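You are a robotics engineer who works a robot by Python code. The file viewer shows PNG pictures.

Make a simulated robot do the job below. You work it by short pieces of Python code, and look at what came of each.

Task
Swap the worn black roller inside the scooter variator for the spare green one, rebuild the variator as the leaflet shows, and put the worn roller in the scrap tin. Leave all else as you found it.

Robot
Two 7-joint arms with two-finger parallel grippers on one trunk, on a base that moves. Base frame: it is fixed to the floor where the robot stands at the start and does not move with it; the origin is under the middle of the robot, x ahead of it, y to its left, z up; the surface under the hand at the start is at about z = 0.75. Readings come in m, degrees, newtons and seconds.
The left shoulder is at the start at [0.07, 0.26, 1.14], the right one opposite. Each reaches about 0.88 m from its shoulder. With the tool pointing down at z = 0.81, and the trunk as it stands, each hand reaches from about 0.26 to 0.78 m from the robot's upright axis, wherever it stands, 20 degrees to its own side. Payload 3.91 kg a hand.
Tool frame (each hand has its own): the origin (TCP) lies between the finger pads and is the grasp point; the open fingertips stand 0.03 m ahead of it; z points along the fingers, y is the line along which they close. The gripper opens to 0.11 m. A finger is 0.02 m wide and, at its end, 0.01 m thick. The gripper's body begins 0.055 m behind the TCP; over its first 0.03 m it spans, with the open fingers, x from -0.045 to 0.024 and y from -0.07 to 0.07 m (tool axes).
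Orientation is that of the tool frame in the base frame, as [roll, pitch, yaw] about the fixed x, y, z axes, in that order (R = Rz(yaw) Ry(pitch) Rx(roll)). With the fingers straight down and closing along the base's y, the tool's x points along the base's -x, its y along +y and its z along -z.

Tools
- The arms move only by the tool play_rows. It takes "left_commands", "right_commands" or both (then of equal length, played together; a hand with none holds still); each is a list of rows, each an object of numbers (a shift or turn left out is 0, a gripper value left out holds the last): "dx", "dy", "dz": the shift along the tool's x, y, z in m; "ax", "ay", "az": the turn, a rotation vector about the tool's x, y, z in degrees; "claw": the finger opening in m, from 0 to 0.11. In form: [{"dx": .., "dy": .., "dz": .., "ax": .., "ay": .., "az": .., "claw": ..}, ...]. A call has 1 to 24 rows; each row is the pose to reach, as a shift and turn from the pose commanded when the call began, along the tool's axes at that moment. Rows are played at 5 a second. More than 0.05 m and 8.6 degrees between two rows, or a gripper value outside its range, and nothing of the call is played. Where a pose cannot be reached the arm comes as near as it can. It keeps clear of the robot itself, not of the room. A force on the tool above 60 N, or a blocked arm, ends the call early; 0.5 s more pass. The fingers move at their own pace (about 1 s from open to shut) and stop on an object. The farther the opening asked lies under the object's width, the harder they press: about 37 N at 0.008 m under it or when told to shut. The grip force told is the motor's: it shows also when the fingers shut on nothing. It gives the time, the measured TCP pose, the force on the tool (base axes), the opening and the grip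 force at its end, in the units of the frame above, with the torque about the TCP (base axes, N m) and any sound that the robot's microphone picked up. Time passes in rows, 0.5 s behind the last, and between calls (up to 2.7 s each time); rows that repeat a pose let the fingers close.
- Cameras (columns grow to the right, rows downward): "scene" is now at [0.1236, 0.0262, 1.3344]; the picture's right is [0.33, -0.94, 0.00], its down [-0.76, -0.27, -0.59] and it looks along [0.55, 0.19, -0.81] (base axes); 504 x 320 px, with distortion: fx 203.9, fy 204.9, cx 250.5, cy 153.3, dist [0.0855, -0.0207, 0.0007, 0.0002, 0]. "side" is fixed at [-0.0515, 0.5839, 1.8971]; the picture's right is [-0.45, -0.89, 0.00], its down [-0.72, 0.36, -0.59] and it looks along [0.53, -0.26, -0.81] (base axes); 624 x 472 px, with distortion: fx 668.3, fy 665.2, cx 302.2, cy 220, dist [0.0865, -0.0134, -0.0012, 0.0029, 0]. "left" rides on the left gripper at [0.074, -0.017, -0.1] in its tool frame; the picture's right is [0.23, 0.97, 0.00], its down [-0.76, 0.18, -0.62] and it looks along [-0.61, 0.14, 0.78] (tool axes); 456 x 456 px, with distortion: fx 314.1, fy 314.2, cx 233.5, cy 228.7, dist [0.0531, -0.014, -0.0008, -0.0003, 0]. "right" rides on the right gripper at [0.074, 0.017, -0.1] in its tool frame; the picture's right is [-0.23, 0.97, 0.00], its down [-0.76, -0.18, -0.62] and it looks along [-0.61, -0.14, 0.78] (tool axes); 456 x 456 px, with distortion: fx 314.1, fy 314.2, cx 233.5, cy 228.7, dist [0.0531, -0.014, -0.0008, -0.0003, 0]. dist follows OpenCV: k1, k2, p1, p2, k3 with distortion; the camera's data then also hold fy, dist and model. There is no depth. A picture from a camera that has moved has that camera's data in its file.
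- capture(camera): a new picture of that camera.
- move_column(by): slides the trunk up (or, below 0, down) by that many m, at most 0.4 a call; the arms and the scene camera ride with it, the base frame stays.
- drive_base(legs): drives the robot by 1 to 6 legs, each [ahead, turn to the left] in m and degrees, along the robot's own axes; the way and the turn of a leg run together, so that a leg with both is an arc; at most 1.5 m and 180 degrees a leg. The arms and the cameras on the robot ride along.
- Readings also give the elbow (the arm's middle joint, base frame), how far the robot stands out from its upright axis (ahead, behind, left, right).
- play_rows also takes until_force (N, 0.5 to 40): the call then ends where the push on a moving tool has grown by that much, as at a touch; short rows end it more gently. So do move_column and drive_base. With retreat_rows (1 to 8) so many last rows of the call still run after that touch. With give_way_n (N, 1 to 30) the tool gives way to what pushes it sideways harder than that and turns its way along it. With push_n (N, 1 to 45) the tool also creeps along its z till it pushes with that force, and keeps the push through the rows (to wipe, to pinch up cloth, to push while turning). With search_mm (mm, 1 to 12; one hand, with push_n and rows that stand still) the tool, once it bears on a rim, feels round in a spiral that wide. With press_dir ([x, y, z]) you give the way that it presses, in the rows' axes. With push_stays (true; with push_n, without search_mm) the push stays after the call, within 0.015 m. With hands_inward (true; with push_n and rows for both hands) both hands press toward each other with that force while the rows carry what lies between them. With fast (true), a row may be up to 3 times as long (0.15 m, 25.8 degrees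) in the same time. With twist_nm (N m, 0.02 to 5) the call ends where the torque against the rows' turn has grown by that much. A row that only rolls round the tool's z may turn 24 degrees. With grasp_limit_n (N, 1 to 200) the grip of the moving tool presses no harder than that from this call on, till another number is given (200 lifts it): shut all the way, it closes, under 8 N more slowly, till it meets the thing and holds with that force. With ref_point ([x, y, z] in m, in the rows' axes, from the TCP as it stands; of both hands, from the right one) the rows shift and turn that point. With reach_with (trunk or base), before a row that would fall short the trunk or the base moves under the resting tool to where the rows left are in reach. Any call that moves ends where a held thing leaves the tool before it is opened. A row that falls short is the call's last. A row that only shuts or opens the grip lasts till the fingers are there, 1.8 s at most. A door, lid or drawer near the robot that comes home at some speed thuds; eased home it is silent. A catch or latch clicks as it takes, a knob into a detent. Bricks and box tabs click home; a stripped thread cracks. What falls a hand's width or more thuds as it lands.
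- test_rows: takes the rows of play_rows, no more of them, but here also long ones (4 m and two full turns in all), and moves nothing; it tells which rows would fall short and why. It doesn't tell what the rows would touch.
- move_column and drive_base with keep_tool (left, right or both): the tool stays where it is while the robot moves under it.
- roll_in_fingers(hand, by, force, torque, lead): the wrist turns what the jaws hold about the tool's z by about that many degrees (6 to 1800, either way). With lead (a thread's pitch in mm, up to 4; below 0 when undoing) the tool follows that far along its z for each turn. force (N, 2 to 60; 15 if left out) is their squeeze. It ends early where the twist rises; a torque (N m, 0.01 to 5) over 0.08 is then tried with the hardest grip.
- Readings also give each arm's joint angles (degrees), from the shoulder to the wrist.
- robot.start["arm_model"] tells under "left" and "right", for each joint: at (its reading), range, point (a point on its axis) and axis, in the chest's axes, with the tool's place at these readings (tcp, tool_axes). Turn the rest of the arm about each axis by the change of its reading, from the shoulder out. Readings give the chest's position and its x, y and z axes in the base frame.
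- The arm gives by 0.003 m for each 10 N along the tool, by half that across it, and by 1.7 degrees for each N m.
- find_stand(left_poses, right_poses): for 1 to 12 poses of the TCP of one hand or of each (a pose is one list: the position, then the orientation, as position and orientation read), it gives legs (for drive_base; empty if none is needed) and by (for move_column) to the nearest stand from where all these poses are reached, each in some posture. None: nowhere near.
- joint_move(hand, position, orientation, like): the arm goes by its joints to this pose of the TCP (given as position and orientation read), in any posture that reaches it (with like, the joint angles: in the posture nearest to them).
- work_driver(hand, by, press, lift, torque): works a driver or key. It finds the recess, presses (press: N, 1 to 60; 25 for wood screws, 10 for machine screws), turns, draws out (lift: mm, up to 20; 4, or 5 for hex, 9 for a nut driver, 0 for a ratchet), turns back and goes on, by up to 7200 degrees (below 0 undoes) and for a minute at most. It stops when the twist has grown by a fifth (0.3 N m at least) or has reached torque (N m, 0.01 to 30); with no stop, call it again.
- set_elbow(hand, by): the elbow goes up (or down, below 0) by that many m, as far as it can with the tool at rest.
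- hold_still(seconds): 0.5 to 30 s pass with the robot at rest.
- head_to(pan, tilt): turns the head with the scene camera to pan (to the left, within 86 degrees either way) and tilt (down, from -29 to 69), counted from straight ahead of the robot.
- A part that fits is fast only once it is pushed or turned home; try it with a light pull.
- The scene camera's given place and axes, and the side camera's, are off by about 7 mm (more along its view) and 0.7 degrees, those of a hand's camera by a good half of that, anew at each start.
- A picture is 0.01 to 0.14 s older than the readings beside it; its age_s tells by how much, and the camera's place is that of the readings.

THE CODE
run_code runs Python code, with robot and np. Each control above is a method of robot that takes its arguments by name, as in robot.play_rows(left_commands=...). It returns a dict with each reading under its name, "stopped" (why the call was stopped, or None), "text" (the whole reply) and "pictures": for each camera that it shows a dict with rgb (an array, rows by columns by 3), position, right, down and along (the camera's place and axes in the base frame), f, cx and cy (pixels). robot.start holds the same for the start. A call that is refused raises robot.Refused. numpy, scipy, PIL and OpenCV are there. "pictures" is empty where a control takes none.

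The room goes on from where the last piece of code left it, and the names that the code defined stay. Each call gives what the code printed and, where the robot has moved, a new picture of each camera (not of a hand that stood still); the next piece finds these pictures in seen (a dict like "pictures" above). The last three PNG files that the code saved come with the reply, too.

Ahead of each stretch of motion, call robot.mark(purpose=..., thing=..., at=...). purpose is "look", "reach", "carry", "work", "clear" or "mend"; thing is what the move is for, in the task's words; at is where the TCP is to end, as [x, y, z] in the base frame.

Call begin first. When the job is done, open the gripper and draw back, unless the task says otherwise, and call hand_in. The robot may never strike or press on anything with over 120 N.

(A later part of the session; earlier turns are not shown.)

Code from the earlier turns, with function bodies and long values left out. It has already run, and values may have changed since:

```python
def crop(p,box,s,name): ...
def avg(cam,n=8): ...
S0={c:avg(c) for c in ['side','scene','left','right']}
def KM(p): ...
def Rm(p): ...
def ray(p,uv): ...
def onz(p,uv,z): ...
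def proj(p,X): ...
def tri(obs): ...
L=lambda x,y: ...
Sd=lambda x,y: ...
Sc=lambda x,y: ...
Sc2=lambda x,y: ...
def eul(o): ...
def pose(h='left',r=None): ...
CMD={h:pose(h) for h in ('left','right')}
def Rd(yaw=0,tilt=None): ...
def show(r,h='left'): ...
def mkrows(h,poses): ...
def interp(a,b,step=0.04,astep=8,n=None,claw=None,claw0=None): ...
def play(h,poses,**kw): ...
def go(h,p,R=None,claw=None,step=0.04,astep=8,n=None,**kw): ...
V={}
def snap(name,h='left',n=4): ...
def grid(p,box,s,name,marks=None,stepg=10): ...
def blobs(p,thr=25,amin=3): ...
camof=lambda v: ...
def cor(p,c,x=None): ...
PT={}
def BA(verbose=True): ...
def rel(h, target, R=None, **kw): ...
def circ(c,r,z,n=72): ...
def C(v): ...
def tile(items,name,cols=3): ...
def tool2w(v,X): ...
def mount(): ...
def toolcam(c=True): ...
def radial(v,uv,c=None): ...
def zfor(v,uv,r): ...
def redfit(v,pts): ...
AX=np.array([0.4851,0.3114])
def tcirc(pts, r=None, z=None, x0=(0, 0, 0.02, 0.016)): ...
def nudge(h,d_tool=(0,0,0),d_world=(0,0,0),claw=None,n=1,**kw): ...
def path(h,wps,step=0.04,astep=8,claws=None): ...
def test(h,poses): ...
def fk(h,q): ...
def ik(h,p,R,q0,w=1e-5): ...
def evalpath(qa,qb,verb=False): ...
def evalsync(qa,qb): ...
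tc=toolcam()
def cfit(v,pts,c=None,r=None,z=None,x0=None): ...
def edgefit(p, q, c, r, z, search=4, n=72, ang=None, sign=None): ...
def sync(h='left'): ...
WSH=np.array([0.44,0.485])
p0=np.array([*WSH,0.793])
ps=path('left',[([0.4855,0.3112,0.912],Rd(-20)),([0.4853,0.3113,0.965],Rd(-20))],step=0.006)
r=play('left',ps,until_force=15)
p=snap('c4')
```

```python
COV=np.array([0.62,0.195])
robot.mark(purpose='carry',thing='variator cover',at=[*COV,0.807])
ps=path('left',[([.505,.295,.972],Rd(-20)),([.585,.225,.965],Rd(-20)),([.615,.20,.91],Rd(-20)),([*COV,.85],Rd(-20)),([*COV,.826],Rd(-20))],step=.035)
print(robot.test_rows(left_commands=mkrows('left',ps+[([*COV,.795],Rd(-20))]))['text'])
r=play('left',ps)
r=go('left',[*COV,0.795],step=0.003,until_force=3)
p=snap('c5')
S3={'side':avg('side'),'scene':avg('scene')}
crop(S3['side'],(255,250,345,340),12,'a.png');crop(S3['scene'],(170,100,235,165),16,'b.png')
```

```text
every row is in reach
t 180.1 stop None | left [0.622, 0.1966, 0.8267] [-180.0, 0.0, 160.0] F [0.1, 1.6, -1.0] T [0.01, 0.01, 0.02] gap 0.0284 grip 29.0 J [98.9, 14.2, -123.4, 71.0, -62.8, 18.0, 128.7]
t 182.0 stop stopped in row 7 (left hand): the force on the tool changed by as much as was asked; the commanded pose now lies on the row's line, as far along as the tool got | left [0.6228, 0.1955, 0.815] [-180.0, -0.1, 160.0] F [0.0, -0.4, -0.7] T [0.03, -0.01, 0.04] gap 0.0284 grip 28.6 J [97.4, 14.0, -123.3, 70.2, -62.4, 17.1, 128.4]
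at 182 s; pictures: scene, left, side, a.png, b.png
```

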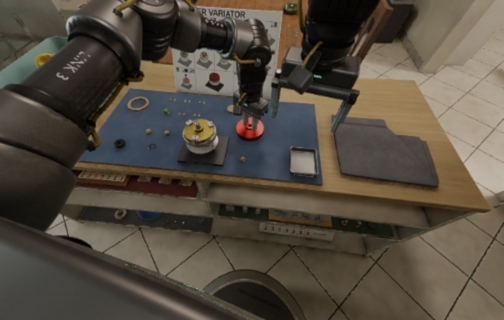

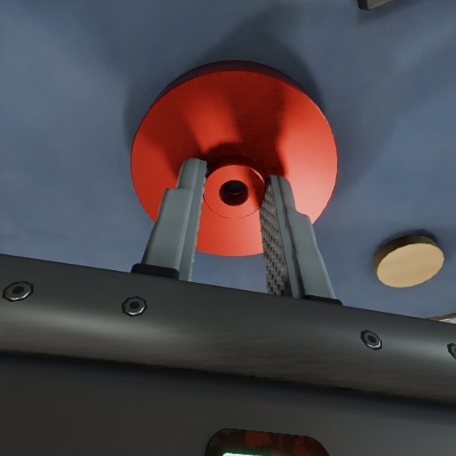

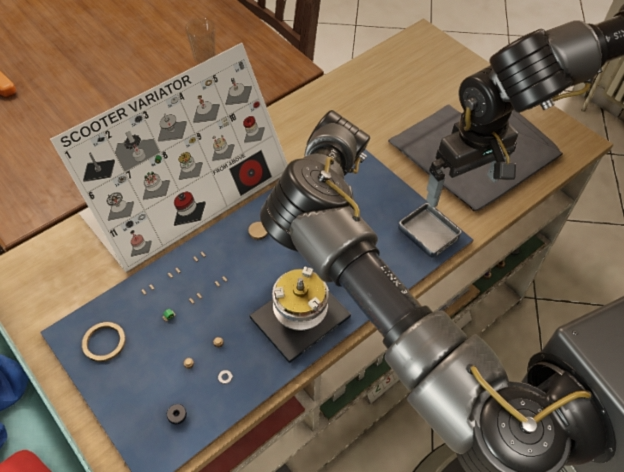

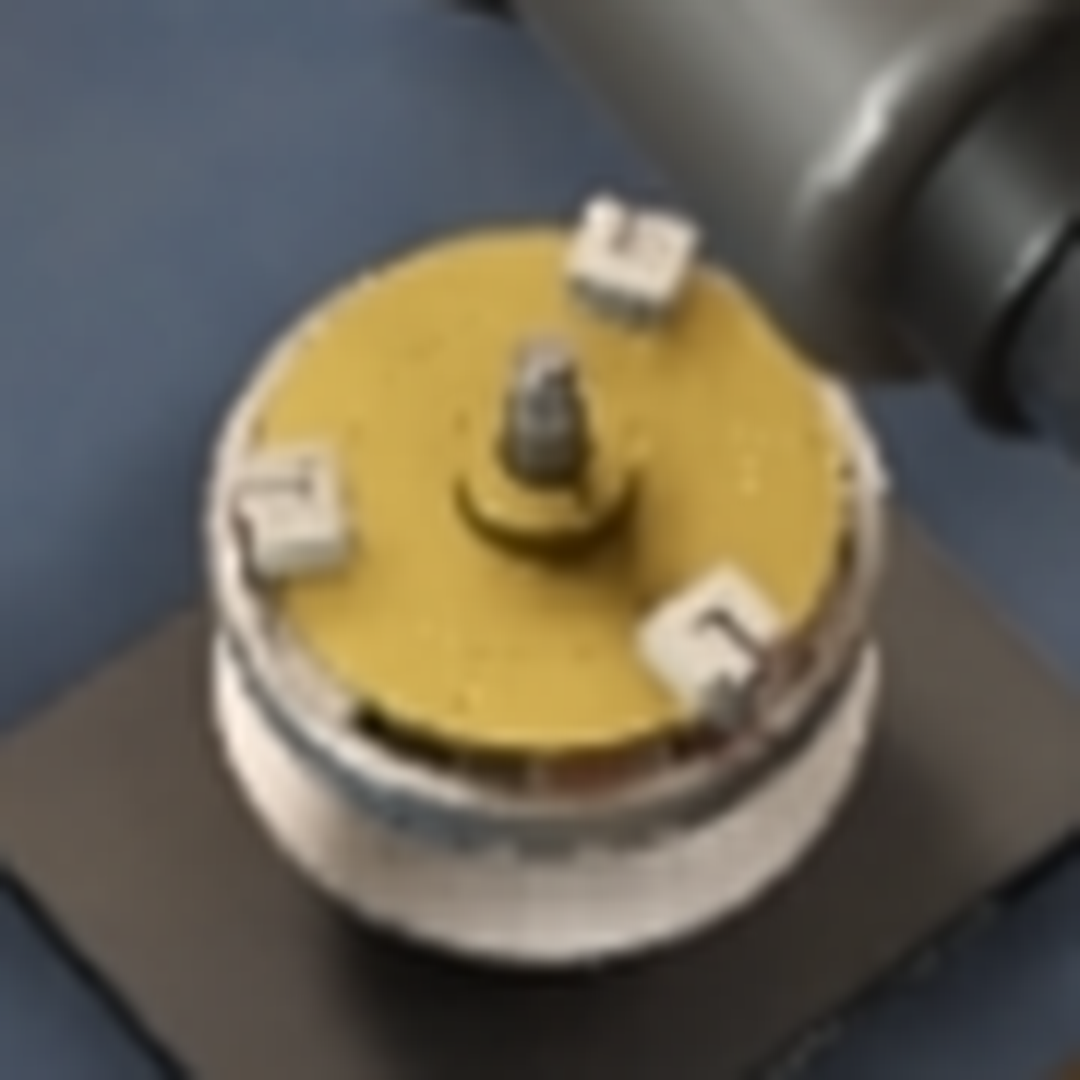

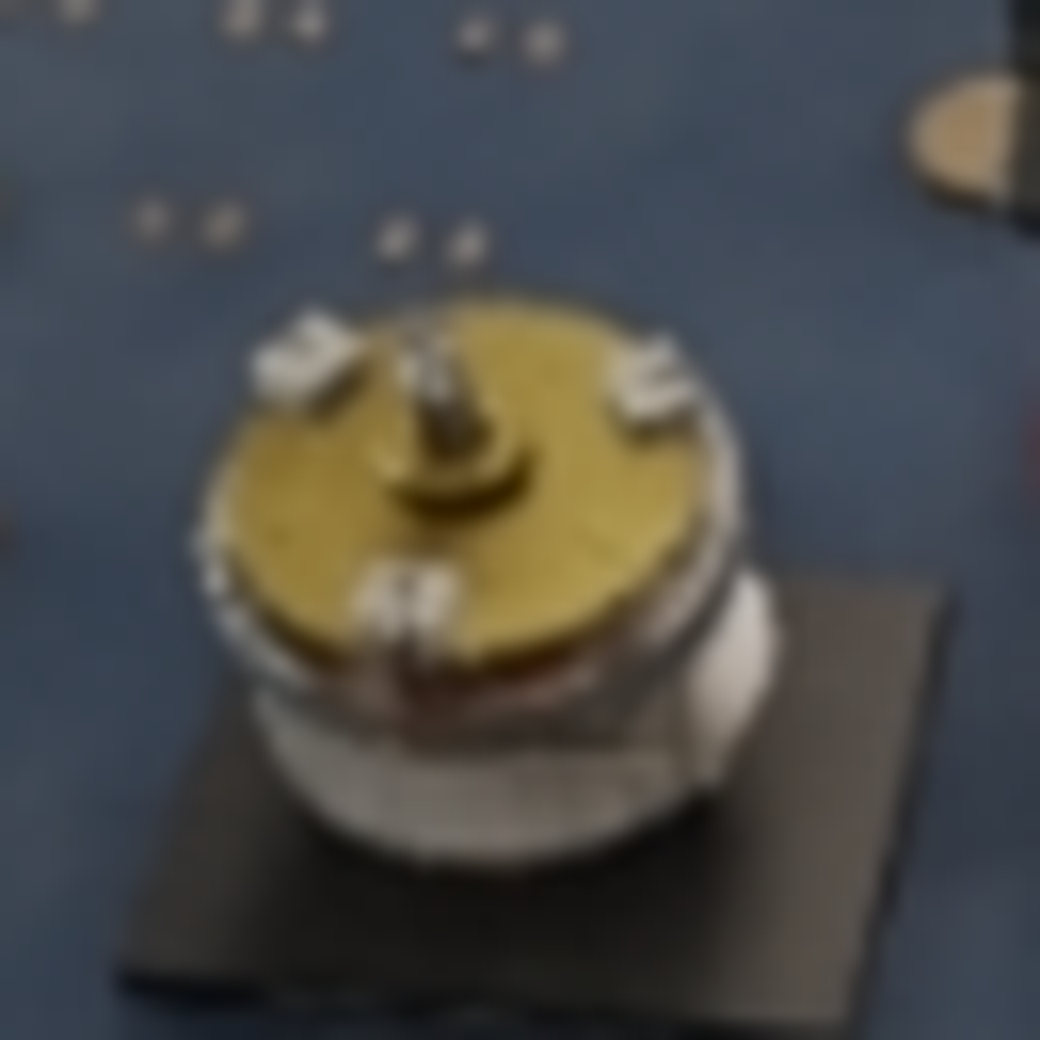

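```python
CDOWN=pose()
p0=np.array([0.622,0.1955,0.815]); CMD['left']=(p0,Rd(-20))
robot.mark(purpose='clear',thing='variator cover',at=[*p0[:2],0.85])
r=play('left',[(p0,Rd(-20),0.044),(p0+[0,0,.002],Rd(-20),0.044),(p0+[0,0,.015],Rd(-20),0.044),(p0+[0,0,.04],Rd(-20),0.044)])
p=snap('coverdown')
robot.mark(purpose='reach',thing='ramp plate',at=[*AX,0.945])
ps=path('left',[([.605,.21,.91],Rd(-20),.05),([.56,.25,.952],Rd(-20)),([.50,.30,.955],Rd(-20)),([*AX,.948],Rd(-20)),([*AX,.945],Rd(-20))])
r=play('left',ps)
p=snap('r1',n=8); crop(p,(130,20,340,230),6,'a.png')
```

```text
t 183.5 stop None | left [0.6224, 0.1962, 0.8539] [-180.0, 0.0, 160.0] F [0.7, 0.4, 0.4] T [0.0, 0.0, 0.0] gap 0.0436 grip 0.1 J [101.3, 14.8, -121.4, 72.2, -65.9, 18.9, 128.5]
t 185.8 stop None | left [0.4828, 0.3135, 0.9408] [-180.0, 0.0, 160.0] F [-0.5, 0.0, -0.6] T [0.04, -0.01, -0.01] gap 0.0495 grip 0.0 J [116.9, 42.7, -117.7, 113.9, -74.2, 14.3, 138.5]
at 186 s; pictures: scene, left, side, a.png
```

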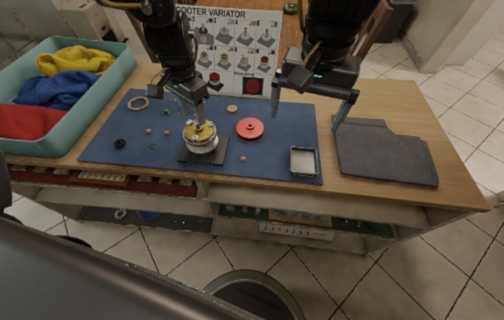

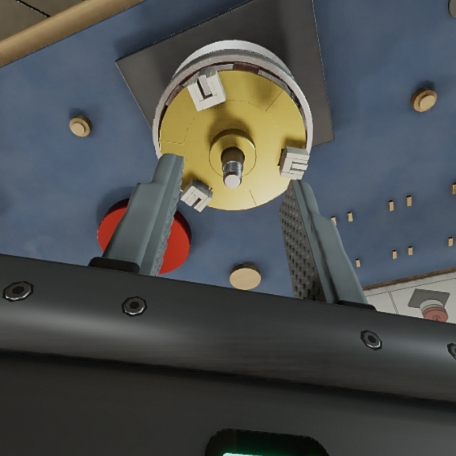

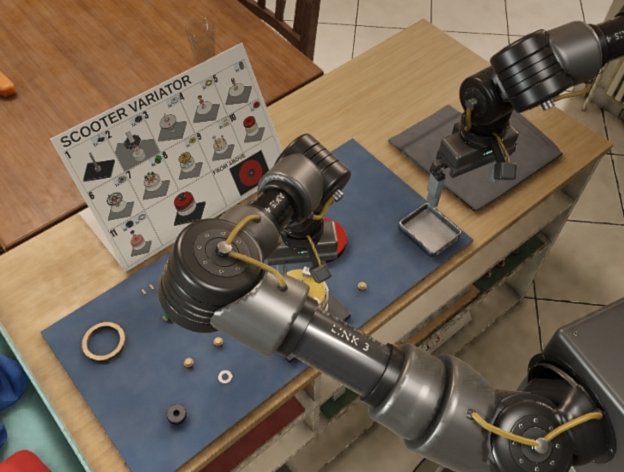

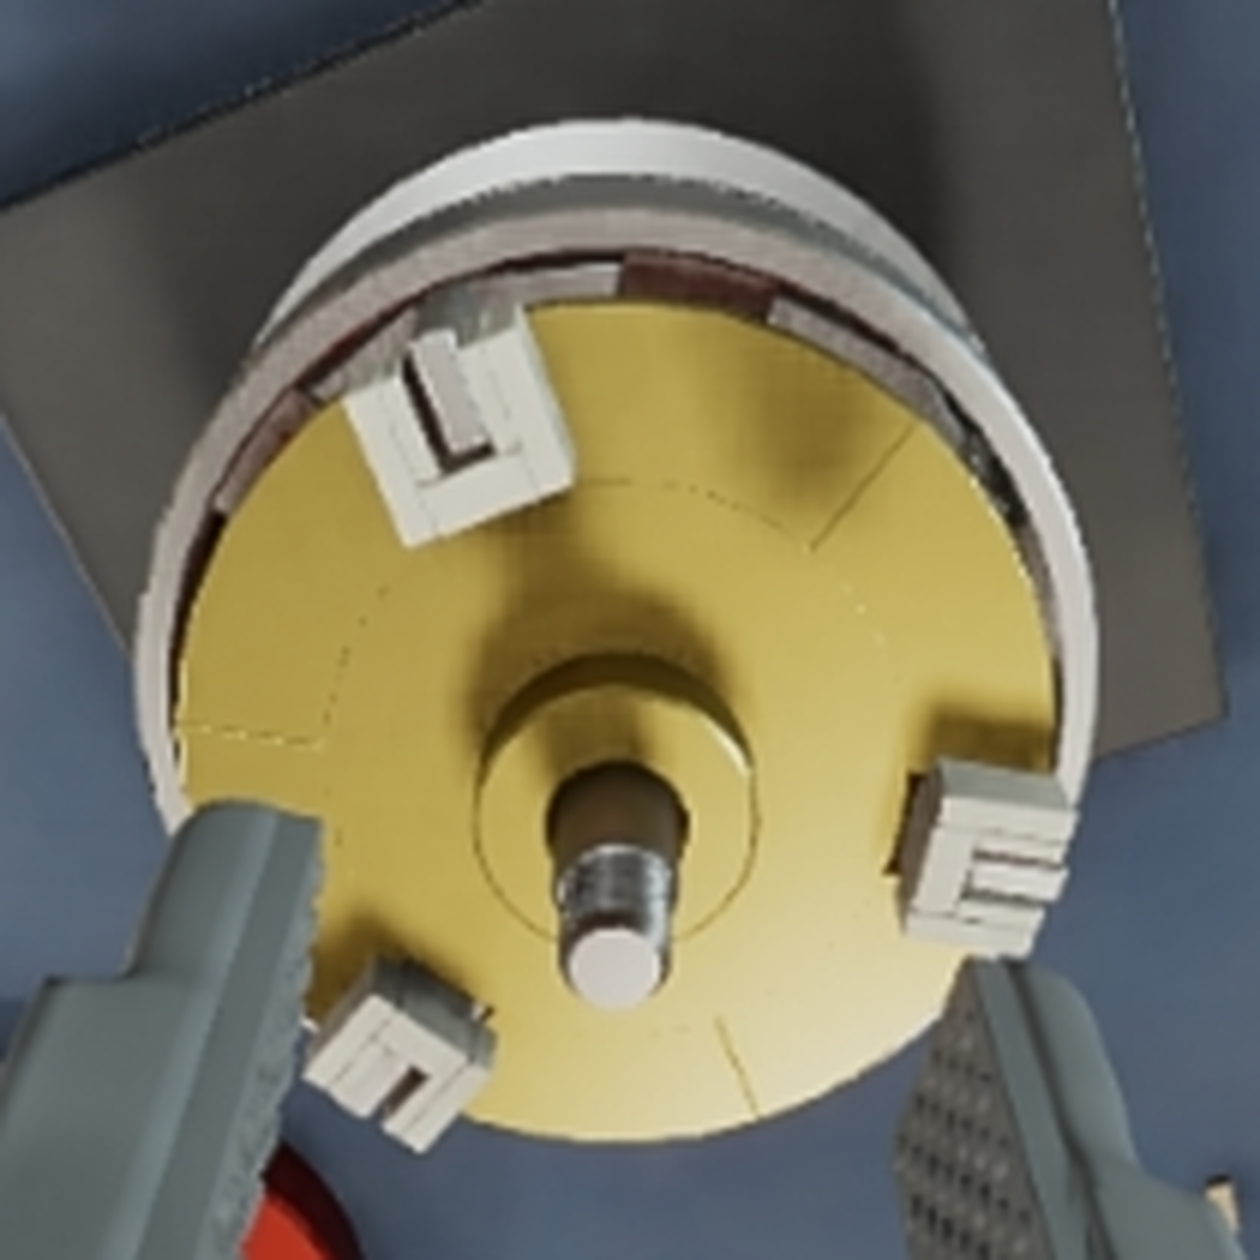

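```python
p=V['r1']
tile([(p,(180,62,234,116),10),(p,(268,135,322,189),10),(p,(170,168,224,222),10),(S0['side'],(140,128,194,182),10),(S0['side'],(195,108,249,162),10),(V['c4'],(175,35,229,89),10)],'a.png',cols=3)
```

```text
at 186 s; pictures: a.png
```

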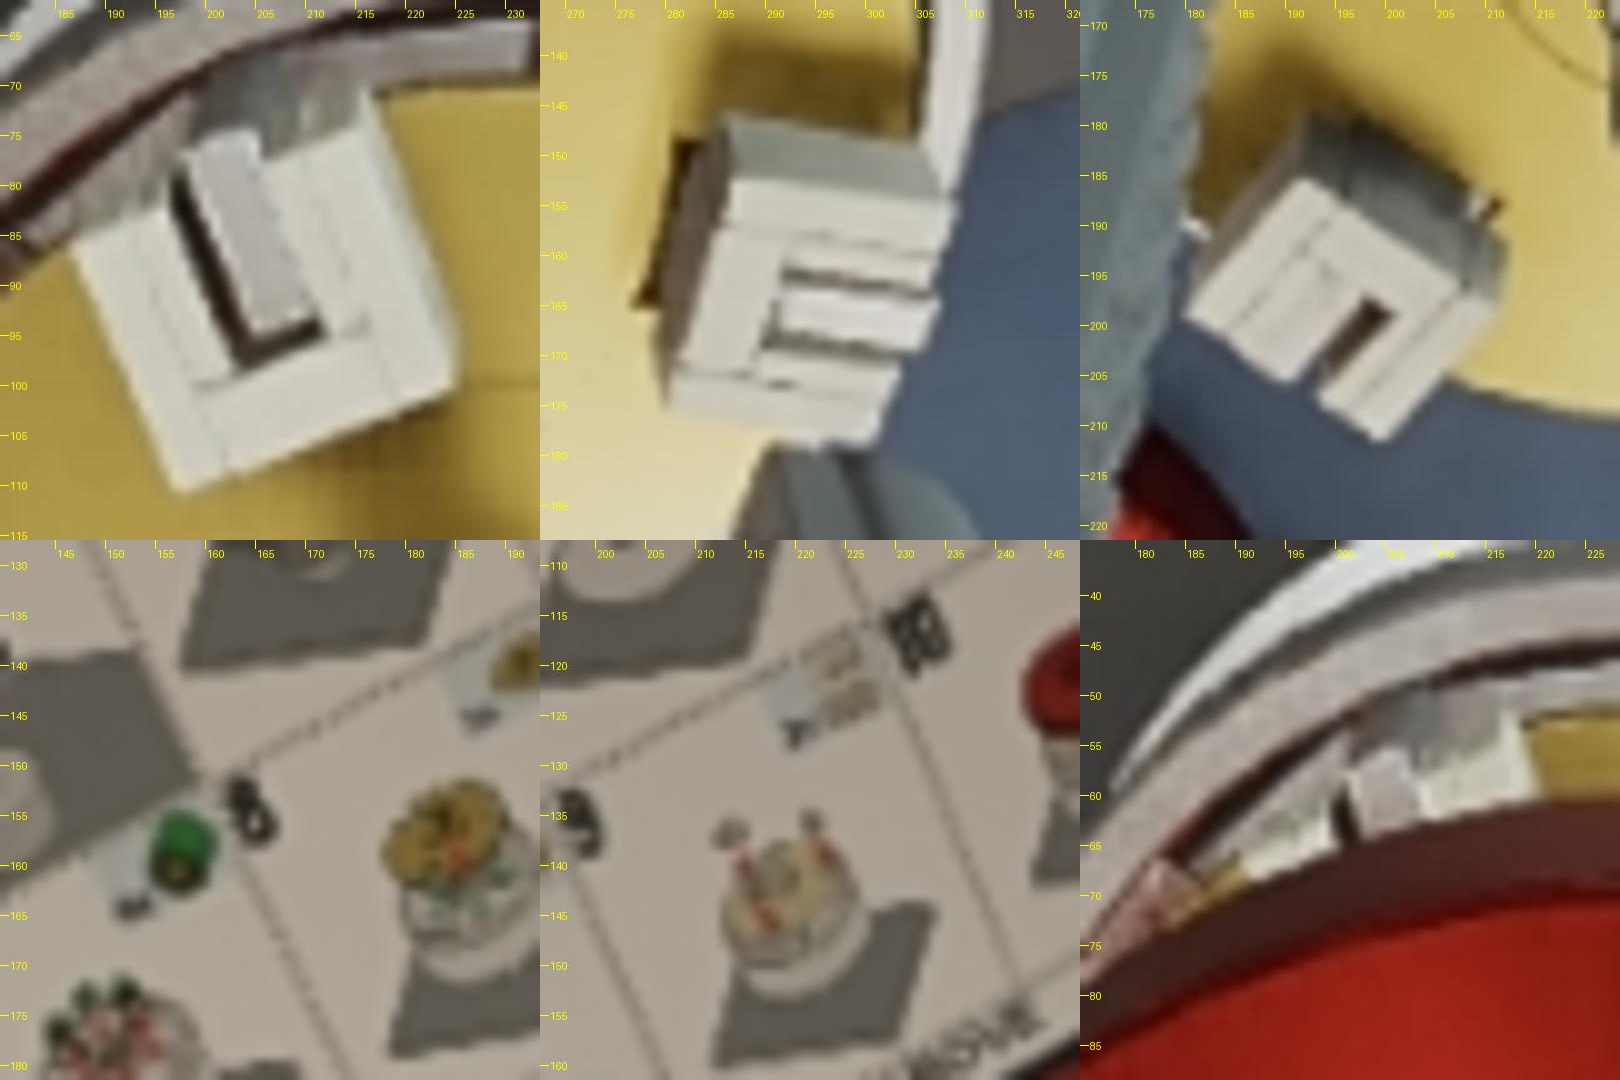

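```python
B=lambda x,y:(x/6-.5+130,y/6-.5+20)
print('tip',cfit('r1',[B(615,927),B(615,1008),B(567,968),B(662,968)],z=.9031))
c=cfit('r1',[B(615,927),B(615,1008),B(567,968),B(662,968)],z=.9031)[0][:2]
print('hub',cfit('r1',[B(617,682),B(473,820),B(760,820),B(520,722),B(715,722),B(540,932),B(700,928)],c=c,x0=[*AX,.87,.013]))
print('bore',cfit('r1',[B(617,760),B(547,828),B(689,828)],c=c,x0=[*AX,.87,.007]))
print('plate',cfit('r1',[B(620,303),B(175,720),B(1058,700),B(620,1141),B(900,385),B(280,440),B(850,1080)],c=c,x0=[*AX,.87,.044]))
print('innercircle',cfit('r1',[B(620,481),B(812,548),B(324,745),B(716,1017),B(385,590)],c=c,x0=[*AX,.87,.03]))
print('sheave rim outer',cfit('r1',[B(620,207),B(133,680),B(1098,670),B(300,330),B(950,340)],c=c,x0=[*AX,.855,.05]))
print('sheave rim inner',cfit('r1',[B(620,248),B(168,690),B(1062,670)],c=c,x0=[*AX,.855,.05]))
G1=[(186.5,85.7),(215.5,73.5),(225,100),(197.3,111)]; G2=[(286,152),(309,155),(301,179),(279.7,175.5)]; G3=[(192,185),(211.5,198),(199.7,211.5),(180,199)]
for z in (.868,.872,.876):
    print(z)
    for G in (G1,G2,G3):
        X=np.array([onz(C('r1'),u,z)[:2]-c for u in G]); m=X.mean(0); a=np.arctan2(m[1],m[0]); e=np.array([[np.cos(a),np.sin(a)],[-np.sin(a),np.cos(a)]])
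        print('  ',np.degrees(a).round(1),np.linalg.norm(m).round(4),((X@e.T)*1000).round(1).tolist())
```

```text
tip (array([0.4841, 0.3128, 0.885 , 0.004 ]), array([-0.07, -0.07,  0.07,  0.07]))
hub (array([0.4851, 0.3114, 0.8754, 0.014 ]), array([ 0.24, -0.15,  0.13, -0.3 ,  0.04, -0.06,  0.11]))
bore (array([0.4851, 0.3114, 0.8759, 0.0069]), array([-0.  , -0.28,  0.28]))
plate (array([0.4851, 0.3114, 0.8658, 0.0442]), array([-0.59, -0.26,  0.12, -0.2 ,  0.67,  0.05,  0.21]))
innercircle (array([0.4851, 0.3114, 0.8661, 0.0293]), array([-0.11,  0.34, -0.01,  0.01, -0.22]))
sheave rim outer (array([0.4851, 0.3114, 0.8589, 0.0494]), array([ 0.25, -0.04,  0.11, -0.45,  0.14]))
sheave rim inner (array([0.4851, 0.3114, 0.8572, 0.0462]), array([-0.  , -0.01,  0.01]))
0.868
   -164.7 0.0359 [[43.0, 7.9], [42.4, -8.6], [28.7, -7.9], [29.3, 8.6]]
   68.9 0.0395 [[31.7, 7.4], [45.8, 8.8], [47.2, -7.7], [33.2, -8.5]]
   -43.3 0.0413 [[33.9, -7.5], [34.8, 8.2], [48.8, 7.7], [47.9, -8.4]]
0.872
   -165.8 0.0367 [[43.5, 7.9], [43.3, -8.3], [29.9, -7.9], [30.1, 8.2]]
   71.6 0.0382 [[30.9, 7.6], [44.8, 8.3], [45.4, -7.9], [31.7, -8.0]]
   -44.9 0.0389 [[31.9, -7.5], [32.3, 7.8], [46.0, 7.7], [45.5, -8.0]]
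0.876
   -166.9 0.0376 [[44.1, 7.8], [44.2, -7.9], [31.1, -7.8], [31.0, 7.9]]
   74.4 0.037 [[30.3, 7.8], [43.9, 7.8], [43.7, -8.0], [30.3, -7.5]]
   -46.7 0.0366 [[29.9, -7.6], [29.9, 7.5], [43.2, 7.8], [43.3, -7.6]]
at 186 s; pictures: none, as the robot has not moved
```

```python
for n,a,b in (('TL',(50.5,138.5),(166.5,2.8)),('TR',(242,42.5),(282,10.5)),('BL',(126,270.5),(176.5,91.5))):
    print(n,tri([(C('side'),a),(C('scene'),b)]))
print('BR',onz(C('side'),(289,173),.759))
YP=-46.3
DISC=PT['disc'][:2].copy()
CMD['left']=(np.array([0.4835,0.3125,0.943]),Rd(-20))
test('left',path('left',[([*AX,.90],Rd(YP)),([*AX,.96],Rd(YP)),([*DISC,.94],Rd(YP)),([*DISC,.79],Rd(YP))],step=.05))
for z in (.95,.87,.8): print(ik('left',[*DISC,z],Rd(YP),np.array(r['left_joint angles'])))
```

```text
TL (array([0.883 , 0.6064, 1.0145]), [array([-0. ,  0.2]), array([ 0.1, -0.1])])
TR (array([0.9744, 0.197 , 1.0145]), [array([ 0. , -0.1]), array([-0.,  0.])])
BL (array([0.7407, 0.5735, 0.7475]), [array([0.1, 1.2]), array([ 0.3, -0.5])])
BR [0.8189 0.1715 0.759 ]
every row is in reach
(array([ 104.,    6., -146.,   32.,  -70.,   53.,   73.]), 0.0002)
(array([ 100.,    8., -146.,   40.,  -56.,   47.,   85.]), 0.0)
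(array([  91.,    7., -146.,   32.,  -53.,   45.,   84.]), 0.0)
at 186 s; pictures: scene, side
```

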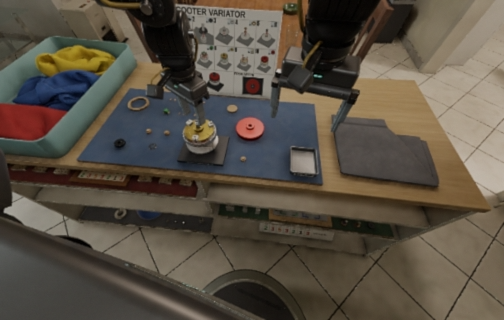

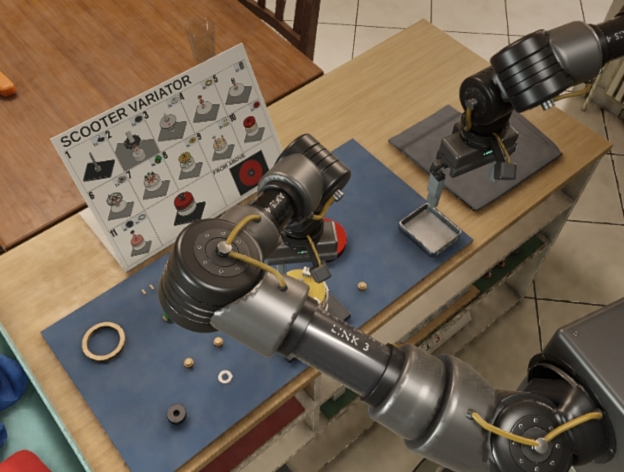

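```python
CMD['left']=(np.array([0.4850,0.3118,0.944]),Rd(-20))
robot.mark(purpose='reach',thing='ramp plate',at=[*AX,0.8985])
ps=interp(CMD['left'],([*AX,.916],Rd(YP)),n=4,claw=0.031)+[([*AX,.913],Rd(YP),0.031)]
r=play('left',ps)
p=snap('r2',n=8); zt=r['left_position'][2]
grid(p,(130,60,340,260),6,'a.png',marks=np.r_[proj(tc,circ((0,0),.014,zt-.8754)),proj(tc,circ((0,0),.0042,zt-.9031,24))])
```

```text
t 187.1 stop None | left [0.4843, 0.3098, 0.9111] [179.7, -0.1, 133.6] F [0.4, -0.7, 0.2] T [0.01, 0.03, -0.01] gap 0.0305 grip 0.0 J [114.1, 41.9, -120.3, 113.7, -70.7, 10.6, 112.5]
at 187 s; pictures: scene, left, side, a.png
```

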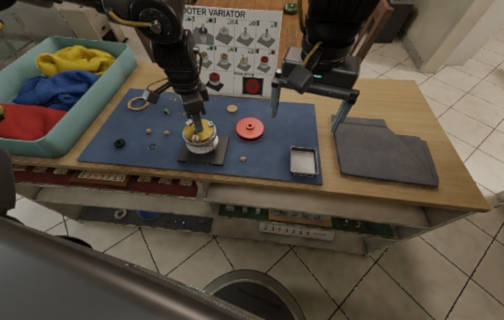

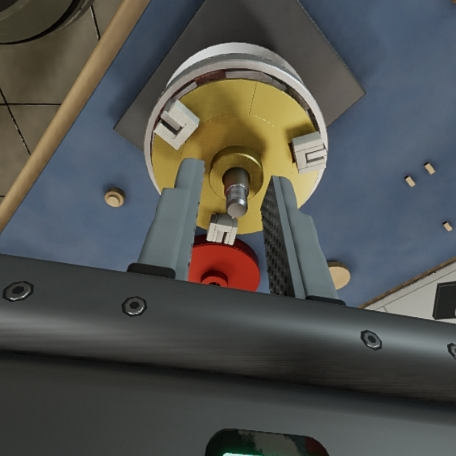

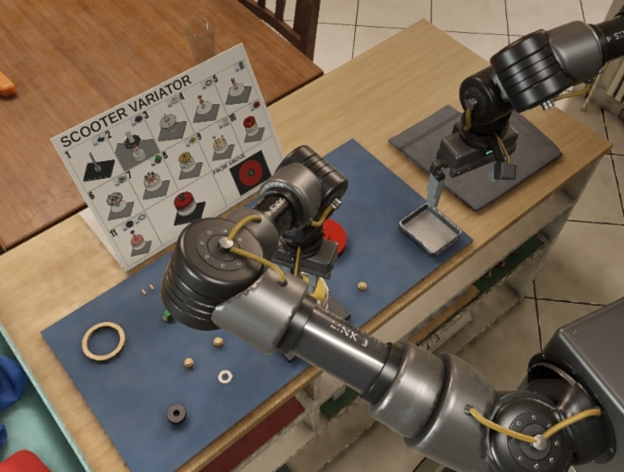

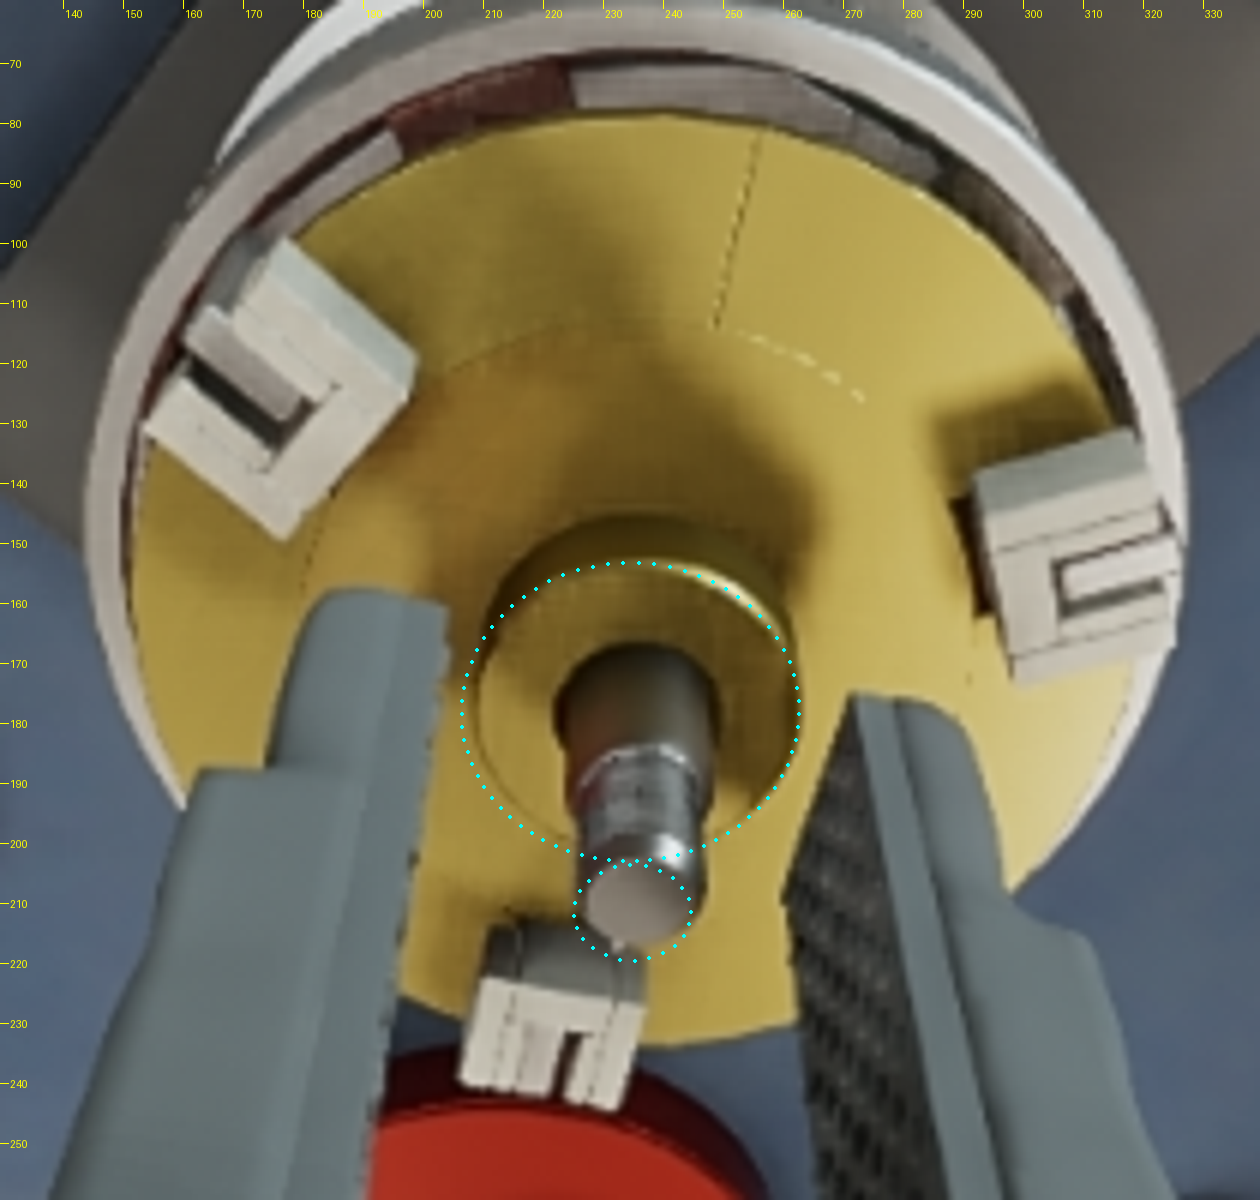

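```python
r=nudge('left',(0.0002,0.0008,0.0125),n=5,until_force=3)
p=snap('r3',n=8); zt=r['left_position'][2]
grid(p,(130,60,340,260),6,'a.png',marks=np.r_[proj(tc,circ((0,0),.014,zt-.8754)),proj(tc,circ((0,0),.0042,zt-.9031,24))])
```

```text
t 188.6 stop None | left [0.4848, 0.3112, 0.8982] [179.8, -0.1, 133.8] F [-0.8, -0.4, 0.4] T [0.0, 0.02, 0.0] gap 0.0305 grip 0.1 J [113.0, 41.7, -121.6, 113.3, -69.1, 9.3, 112.4]
at 189 s; pictures: scene, left, side, a.png
```

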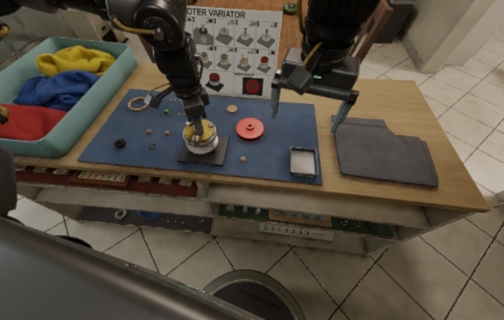

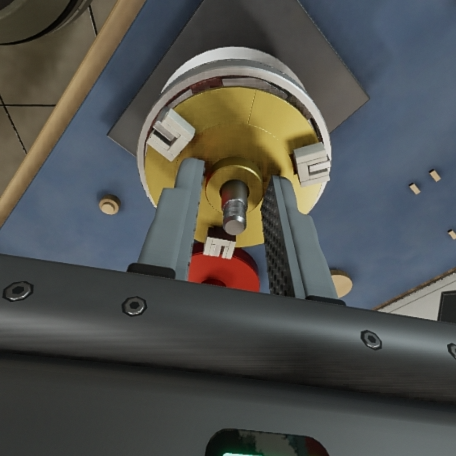

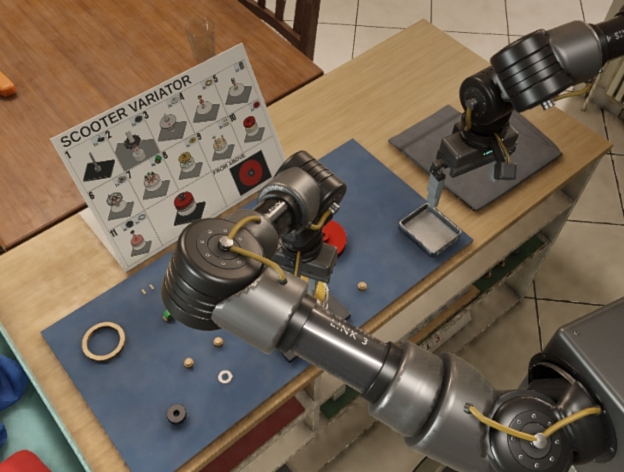

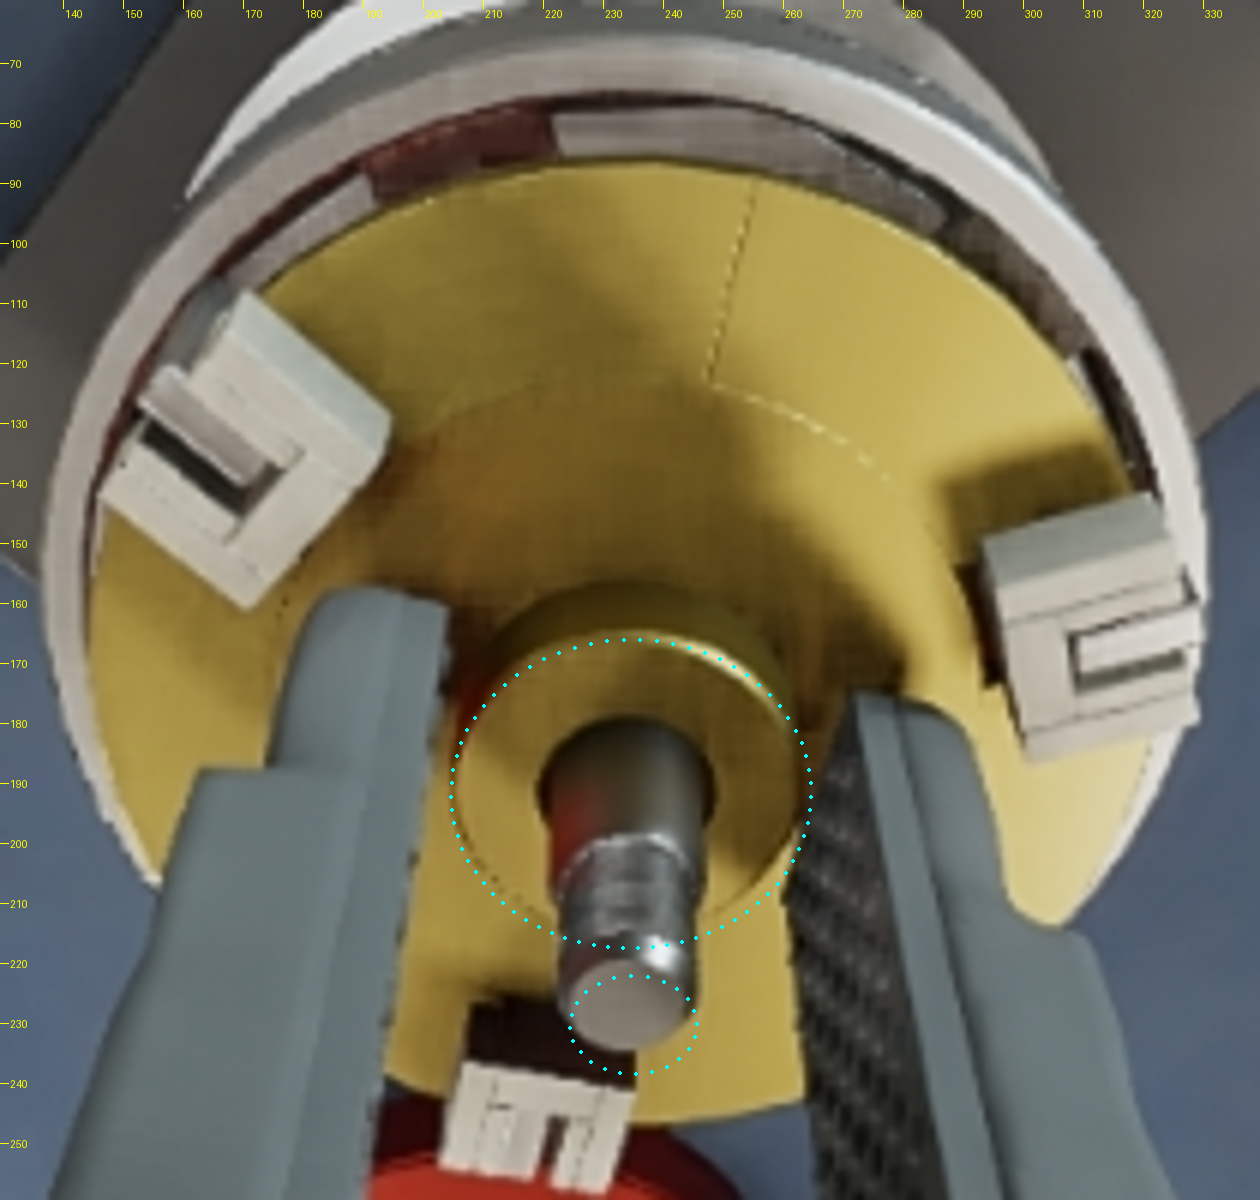

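```python
r=nudge('left',(0,0,0),claw=0.0,n=1,grasp_limit_n=30)
p=snap('r4',n=8); RPOSE=pose(); RCMD=CMD['left']
robot.mark(purpose='carry',thing='ramp plate',at=[*AX,0.96])
r=nudge('left',(0,0,-0.007),n=4,until_force=8)
p=snap('r5',n=8)
tile([(V['r4'],(130,60,340,260),3.7),(p,(130,60,340,260),3.7)],'a.png',cols=2)
```

```text
t 189.1 stop None | left [0.4849, 0.3114, 0.8987] [179.8, -0.1, 133.8] F [-0.3, 0.3, 0.5] T [-0.02, 0.02, -0.01] gap 0.0262 grip 28.6 J [113.0, 41.7, -121.6, 113.3, -69.1, 9.4, 112.2]
t 190.3 stop None | left [0.4852, 0.3113, 0.9063] [179.7, -0.2, 133.8] F [0.7, 0.9, -1.4] T [0.03, -0.02, 0.01] gap 0.0261 grip 28.4 J [113.6, 41.6, -121.2, 113.4, -69.7, 10.0, 112.5]
at 190 s; pictures: scene, left, side, a.png
```

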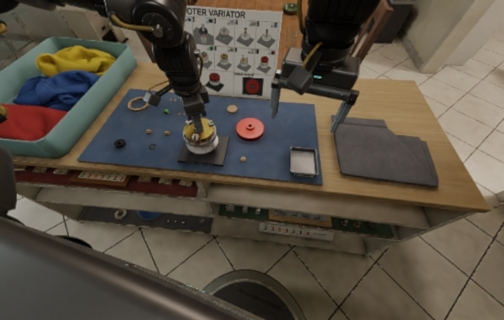

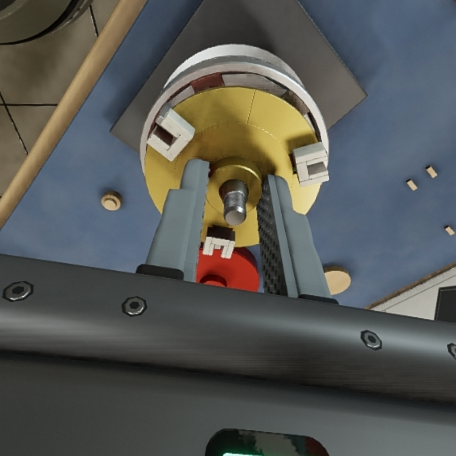

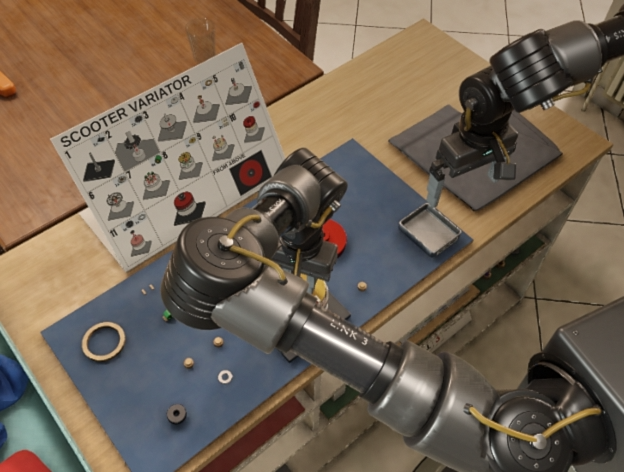

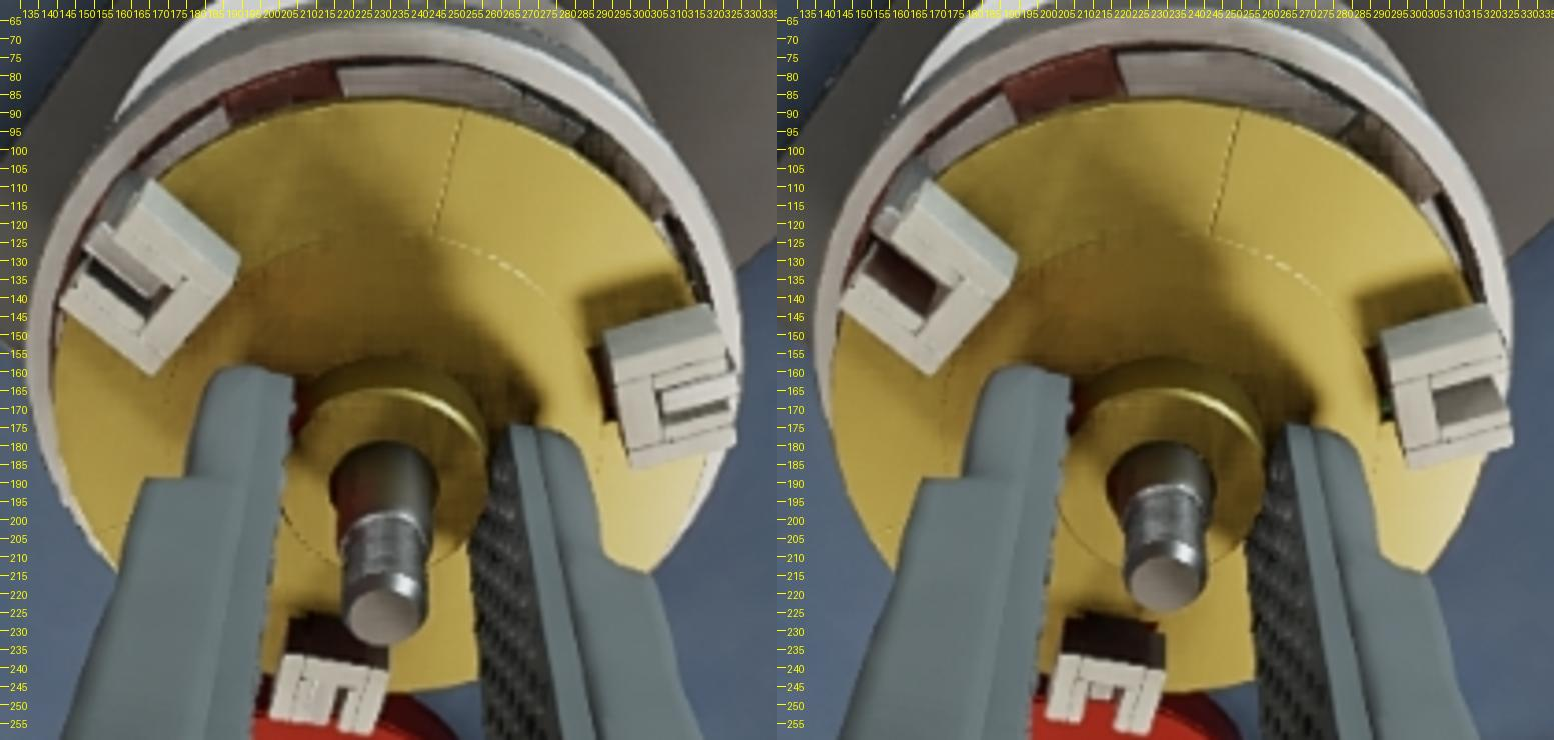

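```python
r=nudge('left',(0,0,-0.013),n=4,until_force=8)
p=snap('r6',n=8)
r=nudge('left',(0,0,-0.046),n=8,until_force=8)
p=snap('r7',n=8)
tile([(V['r6'],(130,40,340,260),3.7),(p,(130,40,340,260),3.7)],'a.png',cols=2)
crop(avg('scene'),(170,85,235,165),14,'b.png')
```

```text
t 191.6 stop None | left [0.4873, 0.3121, 0.9202] [179.8, -0.1, 133.8] F [-0.1, 0.0, -1.8] T [0.05, 0.03, -0.03] gap 0.0258 grip 25.4 J [115.1, 41.7, -120.5, 113.5, -70.8, 11.7, 112.4]
t 193.8 stop None | left [0.4847, 0.3106, 0.9665] [179.8, -0.1, 133.8] F [-0.6, -0.3, -1.8] T [0.02, 0.01, 0.0] gap 0.0258 grip 25.6 J [121.1, 41.6, -119.2, 113.8, -74.1, 17.6, 112.4]
at 194 s; pictures: scene, left, side, a.png, b.png
```

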